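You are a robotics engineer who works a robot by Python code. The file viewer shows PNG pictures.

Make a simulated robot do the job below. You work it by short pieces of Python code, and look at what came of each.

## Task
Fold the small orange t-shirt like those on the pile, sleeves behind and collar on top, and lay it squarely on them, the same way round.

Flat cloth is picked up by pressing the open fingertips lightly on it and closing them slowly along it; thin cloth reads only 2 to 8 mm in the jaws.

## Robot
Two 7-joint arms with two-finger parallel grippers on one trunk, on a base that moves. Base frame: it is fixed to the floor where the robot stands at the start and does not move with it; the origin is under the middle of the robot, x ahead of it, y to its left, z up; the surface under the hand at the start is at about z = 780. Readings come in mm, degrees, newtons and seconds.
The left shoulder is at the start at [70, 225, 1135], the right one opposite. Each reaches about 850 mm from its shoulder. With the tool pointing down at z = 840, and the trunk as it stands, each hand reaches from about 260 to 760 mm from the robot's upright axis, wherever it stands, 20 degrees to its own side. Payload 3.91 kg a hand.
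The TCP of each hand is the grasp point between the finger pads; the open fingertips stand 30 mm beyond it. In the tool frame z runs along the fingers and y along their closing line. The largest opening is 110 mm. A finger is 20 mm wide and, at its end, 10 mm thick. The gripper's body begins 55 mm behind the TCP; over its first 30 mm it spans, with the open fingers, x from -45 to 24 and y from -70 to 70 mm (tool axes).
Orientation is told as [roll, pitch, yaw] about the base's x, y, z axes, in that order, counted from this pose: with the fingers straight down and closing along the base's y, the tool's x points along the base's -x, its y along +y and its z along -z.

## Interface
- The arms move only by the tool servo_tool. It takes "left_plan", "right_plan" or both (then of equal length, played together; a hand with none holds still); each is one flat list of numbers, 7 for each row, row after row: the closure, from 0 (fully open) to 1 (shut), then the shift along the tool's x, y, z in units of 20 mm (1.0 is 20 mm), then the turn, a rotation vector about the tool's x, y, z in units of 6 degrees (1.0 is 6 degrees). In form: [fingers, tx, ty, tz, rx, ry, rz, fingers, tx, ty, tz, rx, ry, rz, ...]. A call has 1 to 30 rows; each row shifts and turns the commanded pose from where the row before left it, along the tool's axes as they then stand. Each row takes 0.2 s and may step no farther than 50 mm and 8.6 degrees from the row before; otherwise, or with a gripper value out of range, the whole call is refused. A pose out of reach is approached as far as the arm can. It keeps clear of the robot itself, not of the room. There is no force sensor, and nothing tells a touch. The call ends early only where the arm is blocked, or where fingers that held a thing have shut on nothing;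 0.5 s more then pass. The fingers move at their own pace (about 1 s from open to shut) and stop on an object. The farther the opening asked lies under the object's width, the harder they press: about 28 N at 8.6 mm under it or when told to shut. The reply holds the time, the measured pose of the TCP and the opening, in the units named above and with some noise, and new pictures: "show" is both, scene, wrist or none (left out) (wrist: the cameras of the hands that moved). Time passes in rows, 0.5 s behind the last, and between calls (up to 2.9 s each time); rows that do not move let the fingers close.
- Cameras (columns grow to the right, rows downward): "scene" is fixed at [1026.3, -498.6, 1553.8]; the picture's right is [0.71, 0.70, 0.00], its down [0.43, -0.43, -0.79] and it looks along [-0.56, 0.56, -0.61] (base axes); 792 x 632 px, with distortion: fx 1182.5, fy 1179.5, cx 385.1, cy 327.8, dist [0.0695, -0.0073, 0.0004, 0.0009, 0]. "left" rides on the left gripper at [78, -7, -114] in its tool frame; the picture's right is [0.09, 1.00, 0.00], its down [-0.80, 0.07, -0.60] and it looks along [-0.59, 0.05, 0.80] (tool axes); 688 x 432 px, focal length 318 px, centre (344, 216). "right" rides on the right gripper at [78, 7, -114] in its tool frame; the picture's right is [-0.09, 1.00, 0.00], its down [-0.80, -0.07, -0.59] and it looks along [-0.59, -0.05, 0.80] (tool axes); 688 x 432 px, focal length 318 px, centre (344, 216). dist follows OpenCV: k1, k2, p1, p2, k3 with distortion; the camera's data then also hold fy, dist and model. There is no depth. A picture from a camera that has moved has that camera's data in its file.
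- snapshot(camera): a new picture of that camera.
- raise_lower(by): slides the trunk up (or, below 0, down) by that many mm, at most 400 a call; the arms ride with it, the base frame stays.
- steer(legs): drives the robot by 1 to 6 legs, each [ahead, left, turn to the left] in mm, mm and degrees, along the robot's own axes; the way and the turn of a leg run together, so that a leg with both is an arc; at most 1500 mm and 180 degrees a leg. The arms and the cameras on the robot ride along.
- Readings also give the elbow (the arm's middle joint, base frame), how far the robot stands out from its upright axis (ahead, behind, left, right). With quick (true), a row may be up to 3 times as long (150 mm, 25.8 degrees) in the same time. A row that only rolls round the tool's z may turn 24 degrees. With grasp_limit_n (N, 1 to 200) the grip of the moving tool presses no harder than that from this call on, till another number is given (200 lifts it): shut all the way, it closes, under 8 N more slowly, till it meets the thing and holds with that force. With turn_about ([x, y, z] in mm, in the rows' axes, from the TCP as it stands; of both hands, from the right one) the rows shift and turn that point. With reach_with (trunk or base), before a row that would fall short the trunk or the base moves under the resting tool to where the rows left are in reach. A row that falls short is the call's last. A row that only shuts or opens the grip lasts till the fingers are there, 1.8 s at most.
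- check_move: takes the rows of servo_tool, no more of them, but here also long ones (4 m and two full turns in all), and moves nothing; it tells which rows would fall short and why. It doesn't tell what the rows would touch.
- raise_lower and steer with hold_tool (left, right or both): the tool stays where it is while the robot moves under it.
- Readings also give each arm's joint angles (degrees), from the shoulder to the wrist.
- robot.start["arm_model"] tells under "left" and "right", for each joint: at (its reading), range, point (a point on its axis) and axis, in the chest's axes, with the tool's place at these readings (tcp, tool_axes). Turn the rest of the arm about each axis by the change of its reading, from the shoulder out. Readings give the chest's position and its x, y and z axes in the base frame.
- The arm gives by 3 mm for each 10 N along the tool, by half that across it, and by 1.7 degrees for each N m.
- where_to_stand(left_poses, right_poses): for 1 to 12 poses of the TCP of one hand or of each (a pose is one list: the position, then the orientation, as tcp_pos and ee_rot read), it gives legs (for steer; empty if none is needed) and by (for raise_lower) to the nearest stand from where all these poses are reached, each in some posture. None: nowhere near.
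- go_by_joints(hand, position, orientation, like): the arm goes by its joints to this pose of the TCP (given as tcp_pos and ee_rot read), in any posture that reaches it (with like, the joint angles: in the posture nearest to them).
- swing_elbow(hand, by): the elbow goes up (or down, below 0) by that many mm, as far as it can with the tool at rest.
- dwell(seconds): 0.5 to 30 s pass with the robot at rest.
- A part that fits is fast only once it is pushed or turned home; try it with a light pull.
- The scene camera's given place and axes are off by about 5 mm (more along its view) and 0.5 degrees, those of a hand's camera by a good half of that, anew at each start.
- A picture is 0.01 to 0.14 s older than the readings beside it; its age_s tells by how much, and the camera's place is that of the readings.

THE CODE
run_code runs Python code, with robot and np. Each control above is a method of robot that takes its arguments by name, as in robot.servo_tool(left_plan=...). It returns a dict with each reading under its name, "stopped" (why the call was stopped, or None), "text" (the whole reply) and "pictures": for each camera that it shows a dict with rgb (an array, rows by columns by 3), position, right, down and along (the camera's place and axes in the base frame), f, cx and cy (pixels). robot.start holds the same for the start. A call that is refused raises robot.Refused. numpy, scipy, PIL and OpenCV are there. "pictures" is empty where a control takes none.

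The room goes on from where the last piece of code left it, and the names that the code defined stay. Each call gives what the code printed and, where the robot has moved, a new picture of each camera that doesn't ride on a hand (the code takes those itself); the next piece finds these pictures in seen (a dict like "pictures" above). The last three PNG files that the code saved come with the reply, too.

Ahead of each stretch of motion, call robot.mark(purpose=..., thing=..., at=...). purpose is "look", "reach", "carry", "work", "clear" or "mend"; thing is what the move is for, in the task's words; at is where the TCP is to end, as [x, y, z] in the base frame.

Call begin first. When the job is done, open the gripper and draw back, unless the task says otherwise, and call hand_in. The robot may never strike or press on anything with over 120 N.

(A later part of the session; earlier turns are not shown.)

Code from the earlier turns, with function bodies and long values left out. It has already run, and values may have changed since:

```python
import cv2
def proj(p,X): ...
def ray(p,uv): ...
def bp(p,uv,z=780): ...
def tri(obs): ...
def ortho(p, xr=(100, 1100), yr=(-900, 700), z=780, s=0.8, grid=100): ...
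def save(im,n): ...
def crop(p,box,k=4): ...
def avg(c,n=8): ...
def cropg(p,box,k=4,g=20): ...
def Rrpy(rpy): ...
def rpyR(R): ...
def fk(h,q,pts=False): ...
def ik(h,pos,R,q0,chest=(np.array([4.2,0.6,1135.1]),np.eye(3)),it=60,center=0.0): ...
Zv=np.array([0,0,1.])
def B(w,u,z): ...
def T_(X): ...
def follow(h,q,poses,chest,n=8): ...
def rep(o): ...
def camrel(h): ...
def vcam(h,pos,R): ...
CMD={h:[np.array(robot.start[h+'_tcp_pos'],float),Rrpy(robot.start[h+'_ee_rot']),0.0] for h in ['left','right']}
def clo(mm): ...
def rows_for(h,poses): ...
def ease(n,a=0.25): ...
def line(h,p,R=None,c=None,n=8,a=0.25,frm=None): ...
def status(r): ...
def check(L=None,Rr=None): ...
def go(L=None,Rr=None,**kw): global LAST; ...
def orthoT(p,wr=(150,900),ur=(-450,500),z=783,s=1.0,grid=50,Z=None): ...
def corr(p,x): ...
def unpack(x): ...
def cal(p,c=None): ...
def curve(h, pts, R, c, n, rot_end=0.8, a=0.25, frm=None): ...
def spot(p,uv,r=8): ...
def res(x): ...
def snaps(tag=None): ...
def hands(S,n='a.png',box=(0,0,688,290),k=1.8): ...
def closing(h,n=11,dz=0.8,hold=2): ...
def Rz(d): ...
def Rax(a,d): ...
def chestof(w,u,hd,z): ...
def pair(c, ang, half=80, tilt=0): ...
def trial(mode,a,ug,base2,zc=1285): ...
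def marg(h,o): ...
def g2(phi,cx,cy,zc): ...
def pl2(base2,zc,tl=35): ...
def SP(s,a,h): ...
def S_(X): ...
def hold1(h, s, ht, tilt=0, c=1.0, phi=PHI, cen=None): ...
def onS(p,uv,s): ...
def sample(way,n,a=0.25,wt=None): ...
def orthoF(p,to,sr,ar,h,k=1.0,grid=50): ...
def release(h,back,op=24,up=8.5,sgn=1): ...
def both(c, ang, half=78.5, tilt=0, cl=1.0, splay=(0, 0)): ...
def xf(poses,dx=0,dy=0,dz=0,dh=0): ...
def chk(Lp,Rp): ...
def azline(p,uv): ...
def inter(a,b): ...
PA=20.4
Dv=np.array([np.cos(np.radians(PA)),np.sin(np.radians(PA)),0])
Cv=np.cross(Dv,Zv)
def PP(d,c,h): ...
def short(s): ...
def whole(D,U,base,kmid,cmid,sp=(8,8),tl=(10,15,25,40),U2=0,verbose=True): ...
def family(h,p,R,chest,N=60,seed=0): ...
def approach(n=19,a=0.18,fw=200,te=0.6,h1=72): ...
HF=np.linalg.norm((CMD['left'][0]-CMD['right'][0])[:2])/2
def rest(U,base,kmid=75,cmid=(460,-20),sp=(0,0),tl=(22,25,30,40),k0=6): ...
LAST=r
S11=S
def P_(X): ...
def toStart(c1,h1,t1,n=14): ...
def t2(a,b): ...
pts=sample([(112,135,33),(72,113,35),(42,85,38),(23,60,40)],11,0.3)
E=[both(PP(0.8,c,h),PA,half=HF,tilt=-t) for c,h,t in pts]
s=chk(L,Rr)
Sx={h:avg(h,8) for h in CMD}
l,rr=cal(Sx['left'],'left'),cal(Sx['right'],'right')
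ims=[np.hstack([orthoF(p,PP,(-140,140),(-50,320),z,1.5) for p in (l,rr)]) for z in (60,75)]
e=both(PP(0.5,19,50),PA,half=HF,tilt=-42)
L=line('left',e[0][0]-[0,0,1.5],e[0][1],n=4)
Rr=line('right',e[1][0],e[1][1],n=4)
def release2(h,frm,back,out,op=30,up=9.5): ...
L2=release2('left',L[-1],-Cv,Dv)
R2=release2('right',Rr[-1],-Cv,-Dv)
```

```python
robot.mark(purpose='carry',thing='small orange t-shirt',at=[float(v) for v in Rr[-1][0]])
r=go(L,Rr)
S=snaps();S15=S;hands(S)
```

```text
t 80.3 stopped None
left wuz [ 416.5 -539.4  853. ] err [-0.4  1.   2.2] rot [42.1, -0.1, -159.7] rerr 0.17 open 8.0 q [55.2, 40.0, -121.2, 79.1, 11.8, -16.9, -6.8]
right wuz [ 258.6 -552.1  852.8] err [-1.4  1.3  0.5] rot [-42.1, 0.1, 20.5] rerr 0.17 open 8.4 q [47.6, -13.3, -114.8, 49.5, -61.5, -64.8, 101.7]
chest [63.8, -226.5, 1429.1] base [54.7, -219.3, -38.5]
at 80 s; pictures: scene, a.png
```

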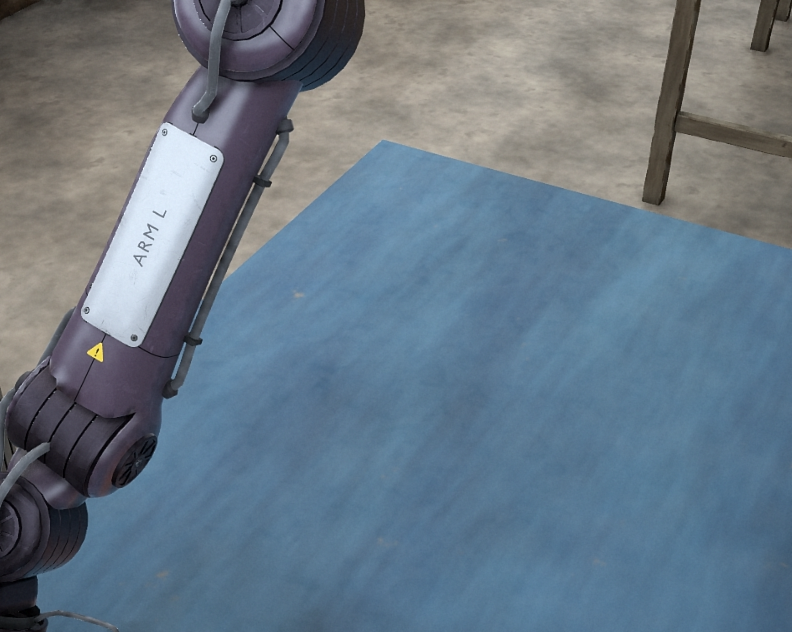

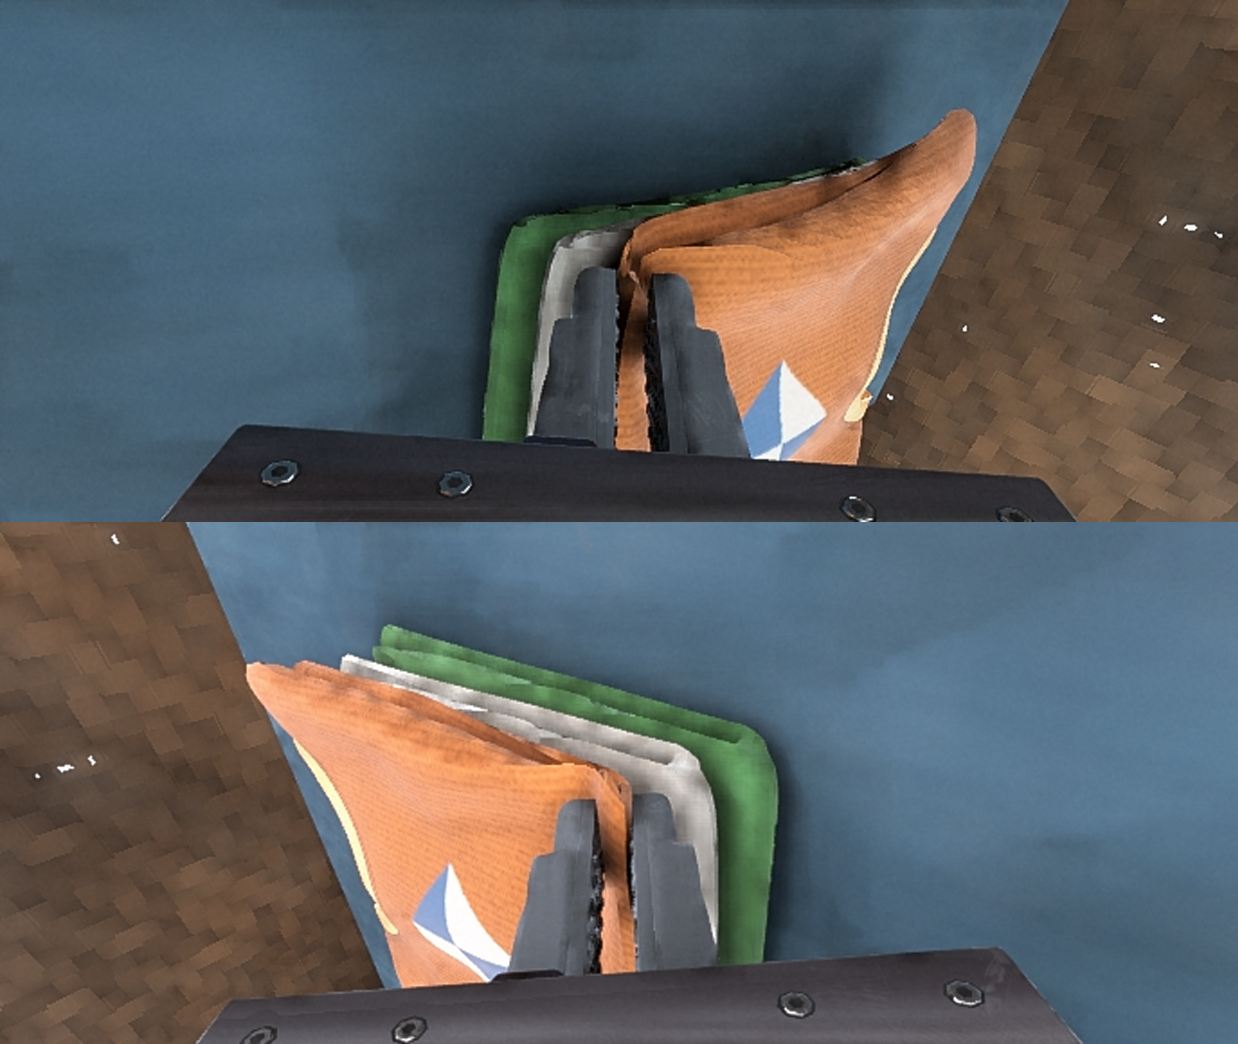

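```python
eT=both(PP(0,70,255),PA,half=108,tilt=-12,cl=0.0)
def leave(h,tg,out):
    p,R,c=CMD[h];y=R[:,1]*np.sign(R[2,1]);back=-Cv
    o=[(p+y*4.7,R,clo(19)),(p+y*9.5,R,clo(30)),(p+y*9.5+back,R,clo(30))]
    p1=o[-1][0]
    for db,dz,do in [(7,1.5,0),(17,5,0),(27,12,1),(34,24,4)]: o.append((p1+back*db+Zv*dz+out*do,R,clo(30)))
    p2=o[-1][0];n=11
    tail=curve(h,[p2+back*10+Zv*70+out*15,tg[0]],tg[1],0.0,n,frm=o[-1],rot_end=1.0,a=0.15)
    tail=[(p,R,clo(30) if i<3 else clo(30)*(1-(i-2)/(n-3))) for i,(p,R,c) in enumerate(tail)]
    return o+tail
L=leave('left',eT[0],Dv);Rr=leave('right',eT[1],-Dv)
s=chk(L,Rr);print(s)
print([P_(p+R@[0,0,30]).round(0).tolist() for p,R,c in Rr])
if s.startswith('every'):
    robot.mark(purpose='clear',thing='small orange t-shirt',at=[float(v) for v in Rr[-1][0]])
    r=go(L,Rr)
    S={h:avg(h,8) for h in CMD}
    for h in S:S[h]['cam']=h
    S16=S;hands(S)
    save(np.hstack([orthoF(cal(S[h]),PP,(-140,140),(-50,300),55,1.8) for h in ('left','right')]),'c.png')
```

```text
right hand would fall short: row 14, 15, 16, 17, 18 (row 14: the arm would meet the robot's body; short by 8.0 mm and 1.0 degrees)
[[-78.0, 22.0, 53.0], [-78.0, 26.0, 56.0], [-78.0, 25.0, 56.0], [-78.0, 18.0, 58.0], [-78.0, 8.0, 61.0], [-79.0, -2.0, 68.0], [-82.0, -9.0, 80.0], [-84.0, -10.0, 89.0], [-88.0, -10.0, 109.0], [-92.0, -6.0, 129.0], [-95.0, 0.0, 148.0], [-97.0, 8.0, 166.0], [-100.0, 18.0, 183.0], [-102.0, 28.0, 200.0], [-104.0, 40.0, 216.0], [-106.0, 52.0, 232.0], [-107.0, 64.0, 248.0], [-108.0, 70.0, 255.0]]
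at 80 s; pictures: scene
```

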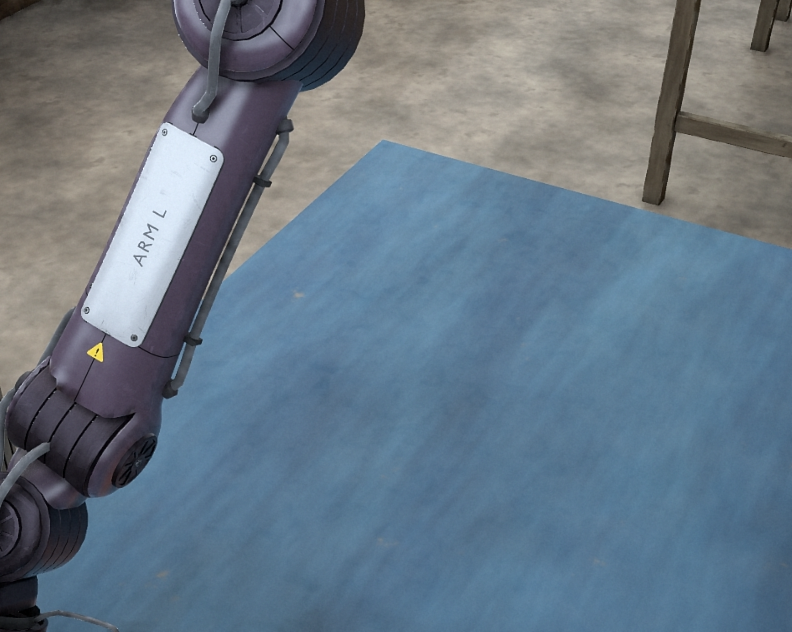

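```python
Cn=(np.array(LAST['chest position']),Rz(-38.5));qn={h:np.array(LAST[h+'_joint angles']) for h in CMD}
def leave(h,tg,out,re_=0.6,fz=45,fb=-10,n=12):
    p,R,c=CMD[h];y=R[:,1]*np.sign(R[2,1]);back=-Cv
    o=[(p+y*4.7,R,clo(19)),(p+y*9.5,R,clo(30)),(p+y*9.5+back,R,clo(30))]
    p1=o[-1][0]
    for db,dz,do in [(7,1.5,0),(17,5,0),(27,12,1),(33,25,4)]: o.append((p1+back*db+Zv*dz+out*do,R,clo(30)))
    p2=o[-1][0]
    tail=curve(h,[p2+back*fb+Zv*fz+out*15,tg[0]],tg[1],0.0,n,frm=o[-1],rot_end=re_,a=0.12)
    tail=[(p,R,clo(30) if i<3 else clo(30)*(1-(i-2)/(n-3))) for i,(p,R,c) in enumerate(tail)]
    return o+tail
for cT,tl,re_ in [(100,8,0.6),(110,5,0.55),(120,10,0.5)]:
    eT=both(PP(0,cT,255),PA,half=108,tilt=-tl,cl=0.0)
    L=leave('left',eT[0],Dv,re_);Rr=leave('right',eT[1],-Dv,re_)
    print(cT,tl,re_,short(chk(L,Rr)))
    rep(follow('right',qn['right'],[(p,R) for p,R,c in Rr],Cn,n=2)[6::3])
    print([P_(p+R@[0,0,30]).round(0).tolist() for p,R,c in Rr][6:13])
```

```text
100 8 0.6 right: row 14, 15, 16, 17, 18, 19 (row 14: the arm would meet the robot's body; short by 18.0 mm)
   [ 40.  -5. -98.  61. -58. -83.  88.] 0.0 [ 153. -526. 1202.]
   [ 34.   5. -74.  76. -70. -84.  80.] 0.0 [ 107. -557. 1184.]
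   [ 15.  -4. -29.  83. -81. -98.  51.] 0.0 [  69. -481. 1146.]
   [  11.  -12.  -13.   90.  -62. -107.   17.] 0.0 [  76. -436. 1147.]
   [  13.  -13.  -11.   94.  -49. -111.    1.] 0.0 [  87. -443. 1151.]
[[-82.0, -8.0, 81.0], [-85.0, -6.0, 90.0], [-89.0, -0.0, 106.0], [-93.0, 7.0, 122.0], [-95.0, 16.0, 138.0], [-98.0, 25.0, 153.0], [-100.0, 34.0, 169.0]]
110 5 0.55 every row is in reach
   [ 40.  -5. -98.  61. -58. -83.  88.] 0.0 [ 153. -526. 1202.]
   [ 34.   5. -72.  76. -72. -82.  80.] 0.0 [ 105. -559. 1184.]
   [  13.   -9.  -20.   81.  -80. -100.   42.] 0.0 [  75. -458. 1146.]
   [  12.  -15.   -9.   88.  -61. -108.   12.] 0.0 [  86. -432. 1151.]
   [  15.  -15.   -8.   91.  -47. -111.   -3.] 0.0 [  99. -442. 1156.]
[[-82.0, -8.0, 81.0], [-85.0, -6.0, 90.0], [-89.0, 0.0, 106.0], [-93.0, 8.0, 122.0], [-95.0, 17.0, 138.0], [-98.0, 27.0, 153.0], [-100.0, 37.0, 169.0]]
120 10 0.5 every row is in reach
   [ 40.  -5. -98.  61. -58. -83.  88.] 0.0 [ 153. -526. 1202.]
   [ 34.   5. -72.  76. -72. -83.  80.] 0.0 [ 106. -559. 1185.]
   [ 14.  -7. -22.  81. -80. -99.  44.] 0.0 [  75. -467. 1147.]
   [  13.  -10.  -14.   89.  -63. -106.   18.] 0.0 [  78. -451. 1147.]
   [  16.  -11.  -11.   92.  -51. -109.    3.] 0.0 [  91. -458. 1153.]
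[[-82.0, -8.0, 81.0], [-85.0, -6.0, 90.0], [-89.0, 1.0, 107.0], [-93.0, 10.0, 123.0], [-95.0, 20.0, 138.0], [-98.0, 30.0, 154.0], [-100.0, 41.0, 169.0]]
at 80 s; pictures: scene
```

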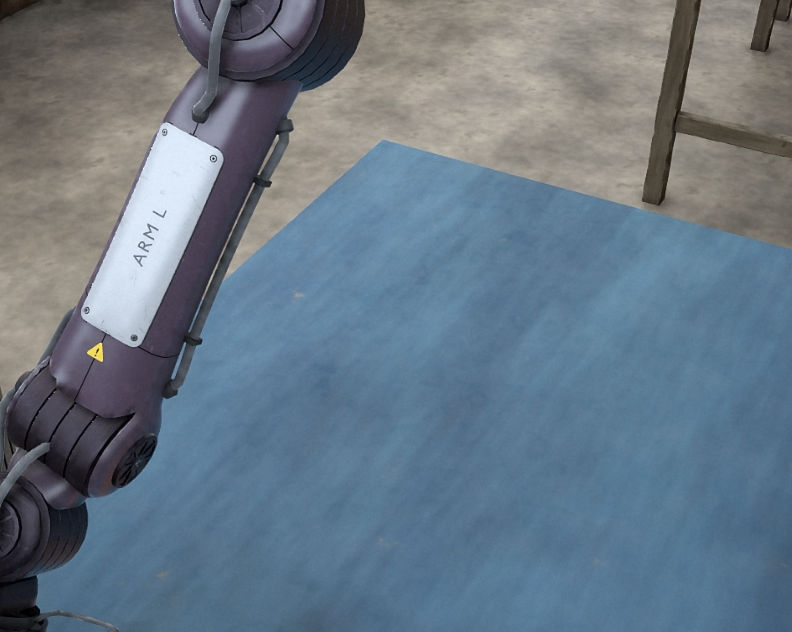

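```python
def leave(h,sg,way,n=12):
    p,R,c=CMD[h];y=R[:,1]*np.sign(R[2,1]);back=-Cv
    o=[(p+y*4.7,R,clo(19)),(p+y*9.5,R,clo(30)),(p+y*9.5+back,R,clo(30))]
    p1=o[-1][0]
    for db,dz in [(7,1.5),(17,5),(26,13)]: o.append((p1+back*db+Zv*dz,R,clo(30)))
    t0=P_(o[-1][0]+30*R[:,2])
    W=np.array([(t0[1],t0[2],42,abs(t0[0]))]+way,float)
    for i,(c,hh,t,d) in enumerate(sample(W,n,0.12)):
        e=both(PP(0,c,hh),PA,half=d,tilt=-t)[0 if h=='left' else 1]
        o.append((e[0],e[1],clo(30)*float(np.clip(1-(i-5)/(n-6),0,1))))
    return o
for way in [[(-5,90,34,82),(25,118,24,90),(80,170,14,100),(110,255,8,108)],[(-4,88,30,82),(30,115,16,90),(90,160,6,100),(110,255,5,108)],[(-4,90,36,82),(45,118,28,90),(110,165,15,100),(130,255,5,108)]]:
    L=leave('left',1,way,13);Rr=leave('right',-1,way,13)
    print(way,short(chk(L,Rr)))
    m=np.array(rows_for('right',Rr)).reshape(-1,7);print(np.linalg.norm(m[:,1:4],axis=1).max()*20,np.linalg.norm(m[:,4:],axis=1).max()*6)
    rep(follow('right',qn['right'],[(p,R) for p,R,c in Rr],Cn,n=2)[6::3])
```

```text
[(-5, 90, 34, 82), (25, 118, 24, 90), (80, 170, 14, 100), (110, 255, 8, 108)] every row is in reach
22.91239086345727 6.3529577693047035
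   [ 41.  -4. -96.  62. -59. -79.  87.] 0.0 [ 153. -534. 1205.]
   [ 38.   7. -73.  74. -73. -74.  80.] 0.0 [ 115. -575. 1198.]
   [ 50.  11. -74.  76. -84. -55.  87.] 0.0 [ 131. -619. 1242.]
   [ 66.  16. -86.  80. -84. -32.  94.] 0.0 [ 147. -661. 1313.]
   [ 78.  18. -94.  85. -83. -18.  98.] 0.0 [ 152. -680. 1370.]
[(-4, 88, 30, 82), (30, 115, 16, 90), (90, 160, 6, 100), (110, 255, 5, 108)] every row is in reach
24.84900986678223 9.64578483162247
   [ 42.  -3. -94.  64. -60. -77.  87.] 0.0 [ 151. -540. 1206.]
   [ 42.   8. -72.  72. -76. -62.  80.] 0.0 [ 121. -589. 1211.]
   [ 48.  12. -66.  69. -83. -49.  76.] 0.0 [ 126. -620. 1238.]
   [ 64.  16. -82.  76. -84. -29.  87.] 0.0 [ 142. -661. 1305.]
   [ 78.  19. -92.  83. -83. -16.  95.] 0.0 [ 150. -681. 1368.]
[(-4, 90, 36, 82), (45, 118, 28, 90), (110, 165, 15, 100), (130, 255, 5, 108)] every row is in reach
26.575615308315538 4.631174571251689
   [ 41.  -4. -96.  62. -59. -80.  87.] 0.0 [ 153. -533. 1205.]
   [ 41.   6. -79.  73. -68. -75.  80.] 0.0 [ 122. -579. 1205.]
   [ 42.  11. -63.  73. -79. -66.  73.] 0.0 [ 112. -604. 1216.]
   [ 62.  16. -79.  75. -84. -36.  85.] 0.0 [ 140. -657. 1296.]
   [ 77.  19. -90.  79. -83. -16.  91.] 0.0 [ 148. -681. 1364.]
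at 80 s; pictures: scene
```

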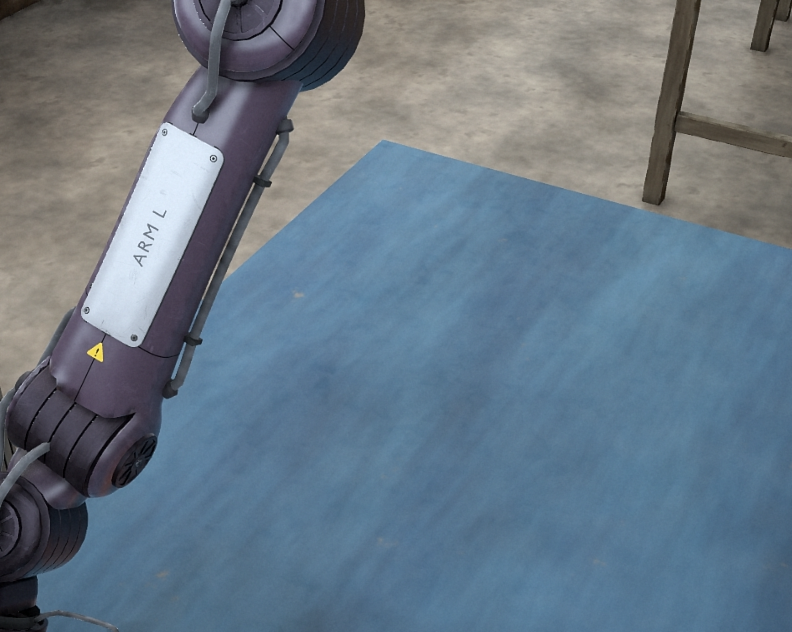

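```python
way=[(-7,92,34,82),(25,120,24,90),(80,172,14,100),(110,255,8,108)]
L=leave('left',1,way,13);Rr=leave('right',-1,way,13)
s=chk(L,Rr);print(s)
if s.startswith('every'):
    robot.mark(purpose='clear',thing='small orange t-shirt',at=[float(v) for v in Rr[-1][0]])
    r=go(L,Rr)
    S={h:avg(h,8) for h in CMD}
    for h in S:S[h]['cam']=h
    S16=S;hands(S)
    save(np.hstack([orthoF(cal(S[h]),PP,(-140,140),(-50,300),55,1.8) for h in ('left','right')]),'c.png')
```

```text
every row is in reach
t 85.2 stopped None
left wuz [ 452.5 -643.9 1066.4] err [-1.8  0.7  1.7] rot [8.0, 0.3, -159.7] rerr 0.32 open 109.8 q [88.6, 23.1, -107.3, 69.0, -64.9, 2.4, 16.1]
right wuz [ 237.9 -660.5 1064.7] err [-1.1  1.8 -0. ] rot [-8.0, 0.2, 20.5] rerr 0.22 open 109.8 q [85.6, 17.3, -102.6, 88.3, -77.8, -11.8, 102.3]
chest [64.6, -229.5, 1426.9] base [54.7, -219.3, -38.5]
at 85 s; pictures: scene, a.png, c.png
```

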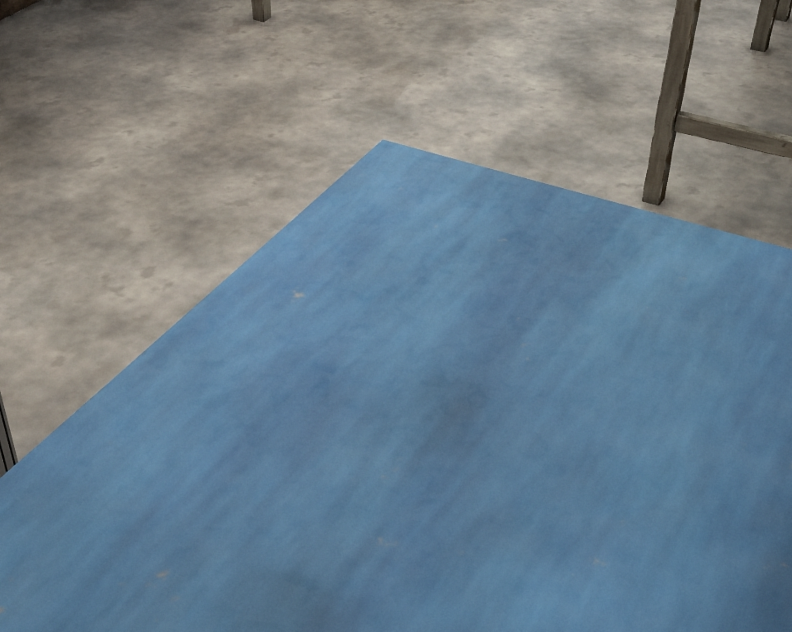

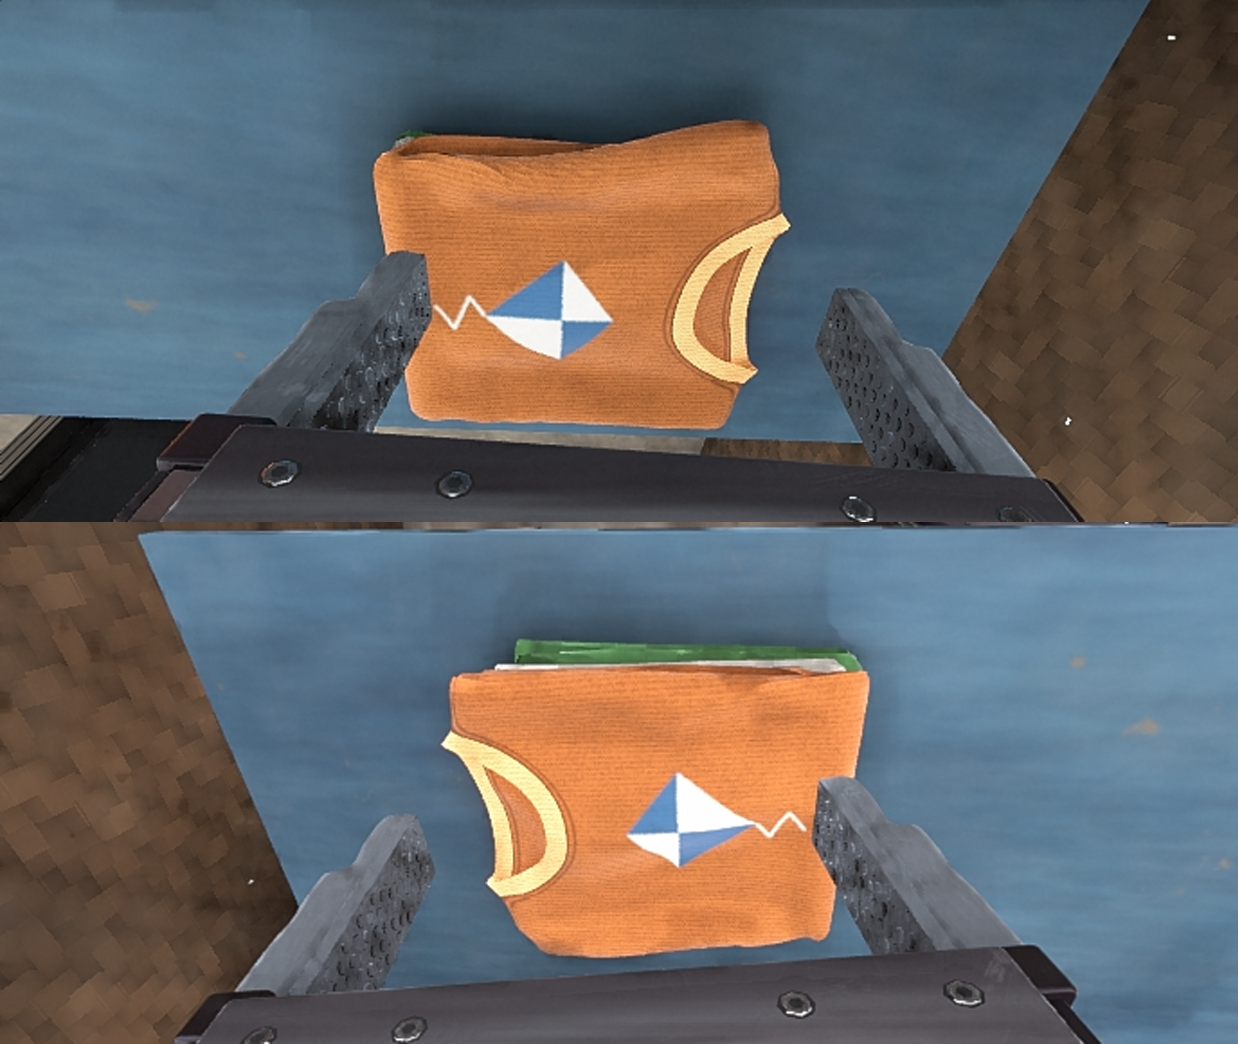

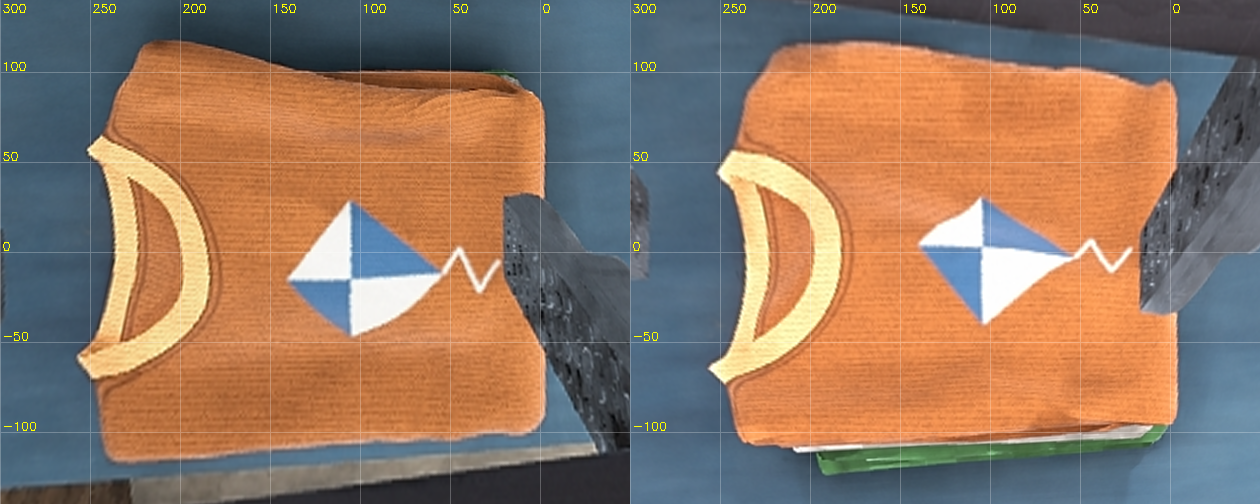

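```python
l,rr=cal(S16['left']),cal(S16['right'])
for k,a,b in [('kite top',(612,321),(628,835)),('kite c',(562,321),(679,832)),('kite bot',(486,315),(755,824)),('kite far',(565,261),(679,867)),('kite near',(561,360),(679,773)),('tail',(435,306),(805,830)),('tip far',(789,225),(487,883)),('tip near',(756,372),(442,741)),('scoop',(672,322),(567,838)),('near shoulder',(726,426),(453,677)),('far shoulder',(764,124),(548,953)),('fold near',(416,417),(867,674)),('fold far',(377,159),(824,939))]:
    print(k,*t2(a,b))
# outline of the white shirt laid over the present view
wl=cal(S11['left']);out=np.array([[-99,0],[-99,222],[-52,243],[0,229],[53,243],[99,220],[96,0],[-99,0]],float)
ims=[]
for p in (l,rr):
    im=orthoF(p,PP,(-140,140),(-50,300),50,1.8).copy()
    cv2.polylines(im,[np.stack([(300-out[:,1])*1.8,(140-out[:,0])*1.8],1).astype(np.int32)],False,(255,0,255),1);ims.append(im)
save(np.hstack(ims),'c.png')
save(np.vstack([crop(l,(190,50,460,250),4),crop(rr,(230,50,500,250),4)]),'a.png')
```

```text
kite top [ -5.1 136.5  73.1] [array([-0.8, -0.1]), array([-0.8,  0.1])]
kite c [ -6.2 103.6  71.8] [array([-1.1, -0. ]), array([-1.1,  0.1])]
kite bot [-6.9 55.1 63.7] [array([-0.9,  0. ]), array([-0.9, -0. ])]
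kite far [ 29.4 105.3  57.8] [array([-1.1, -0.1]), array([-1.,  0.])]
kite near [-42.6 103.7  63. ] [array([-1.6, -0. ]), array([-1.8,  0.1])]
tail [-1.4 23.6 62.5] [array([-0.9,  0.1]), array([-0.9, -0.1])]
tip far [ 52.8 256.9  43.4] [array([-0.3, -0.1]), array([-0.3,  0.1])]
tip near [-64.  259.1  49.1] [array([-0.7, -0.2]), array([-0.8,  0.2])]
scoop [ -4.5 177.   75. ] [array([-0.6, -0.1]), array([-0.6,  0.1])]
near shoulder [-106.5  236.7   62.9] [array([-2.3, -0.5]), array([-3.1,  0.6])]
far shoulder [116.1 217.3  53.8] [array([-2.3, -0.3]), array([-1.6,  0.4])]
fold near [-94.8   0.4  59.6] [array([-1. ,  0.2]), array([-1.5,  0. ])]
fold far [87.7  2.1 63.2] [array([-1.6,  0. ]), array([-1.2, -0.2])]
at 85 s; pictures: c.png, a.png
```

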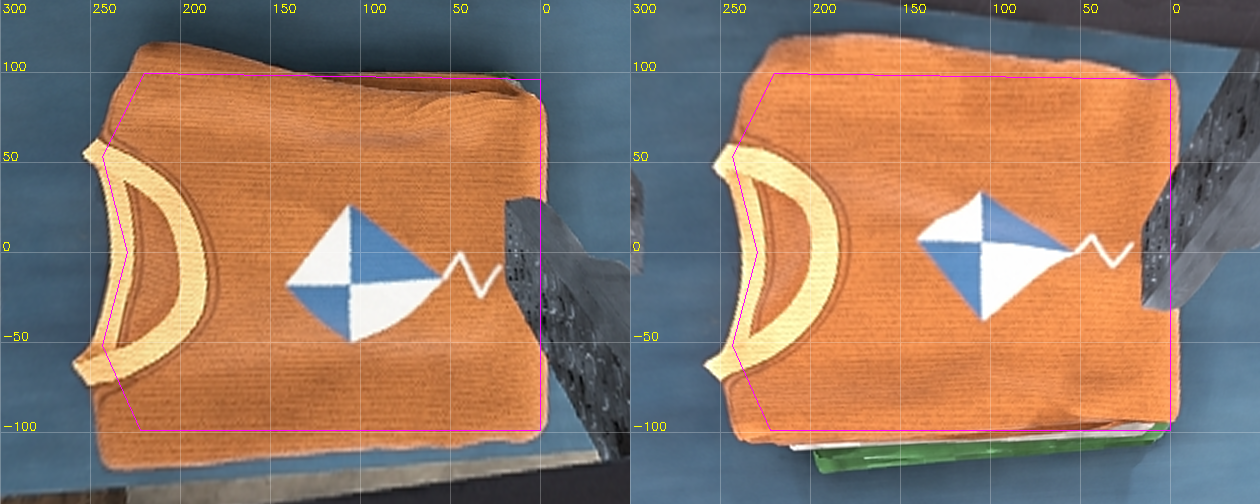

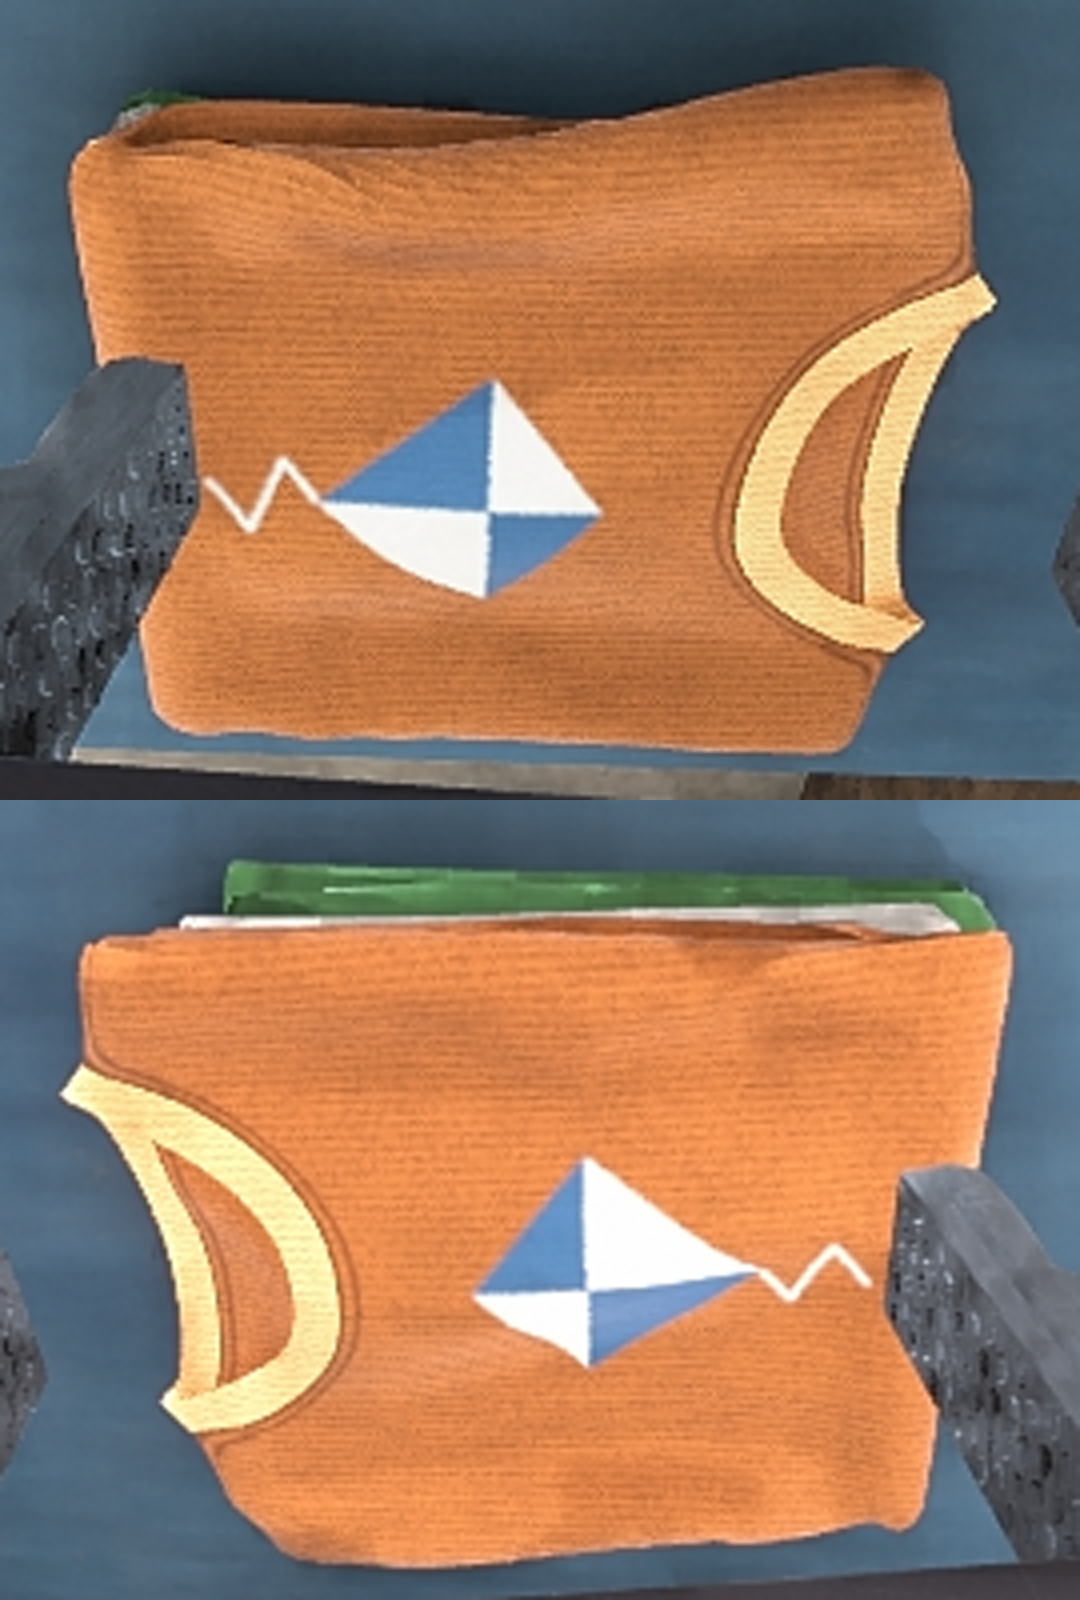

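```python
S={h:avg(h,6) for h in CMD}
for h in S:
    S[h]['cam']=h;print(h,np.abs(S[h]['rgb'].astype(float)-S16[h]['rgb'])[60:240,220:480].mean())
for nm,p,uv in [('green corner now',cal(S['right']),(517/1.8,(641-522)/1.8)),('green corner before',cal(S11['right']),(246,57))]: print(nm,P_(bp(p,uv,783)).round(1))
hands(S)
```

```text
left 6.031168091168091
right 4.509358974358975
green corner now [-112.7  209.6    3. ]
green corner before [-114.3  208.8    3. ]
at 85 s; pictures: a.png
```

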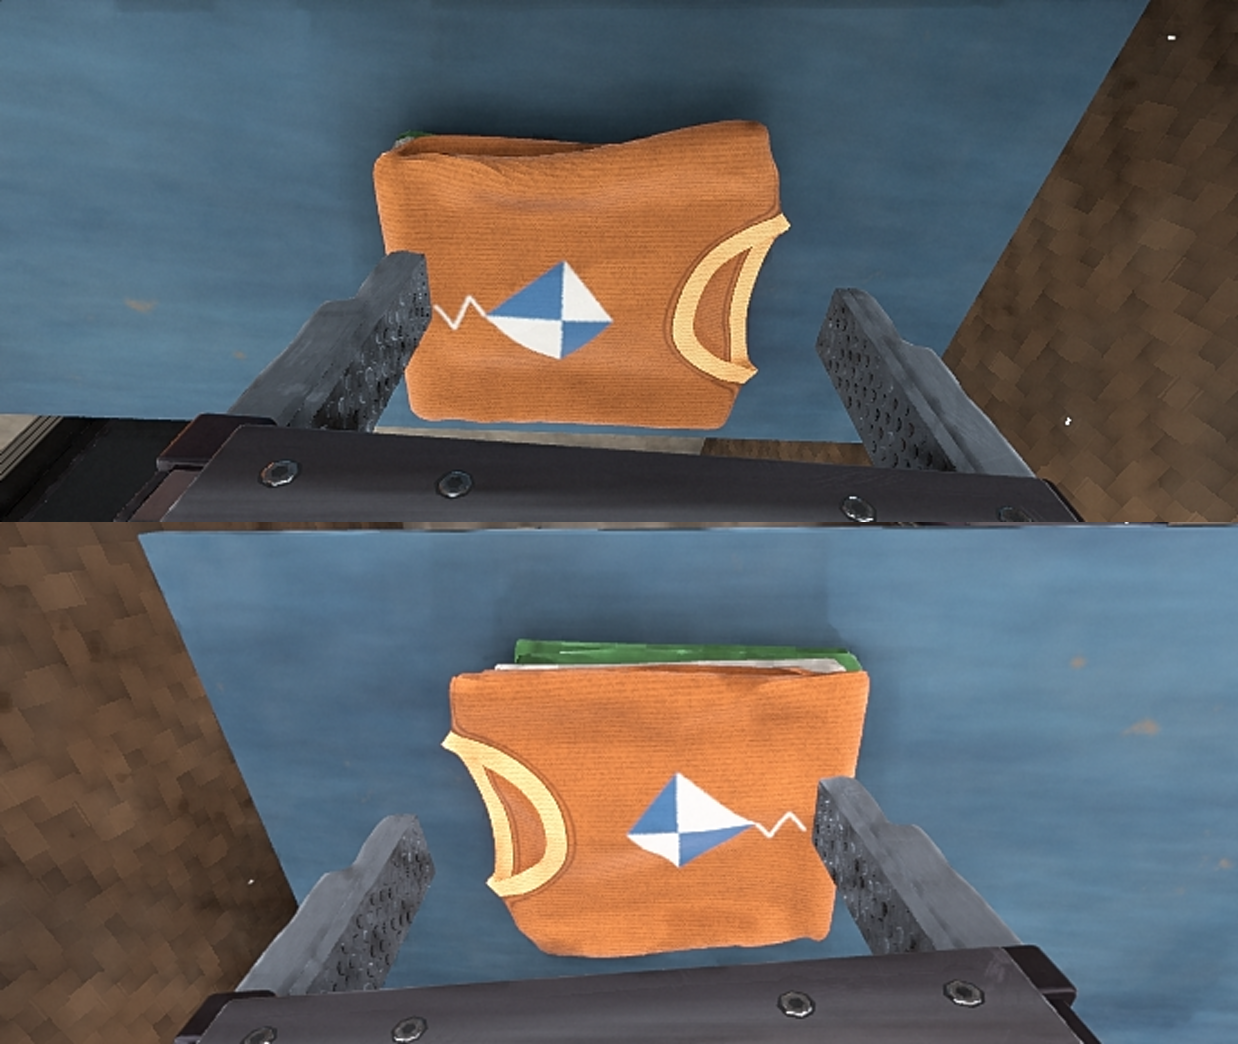

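Request:
hand_in()

```text
Handed in.
```

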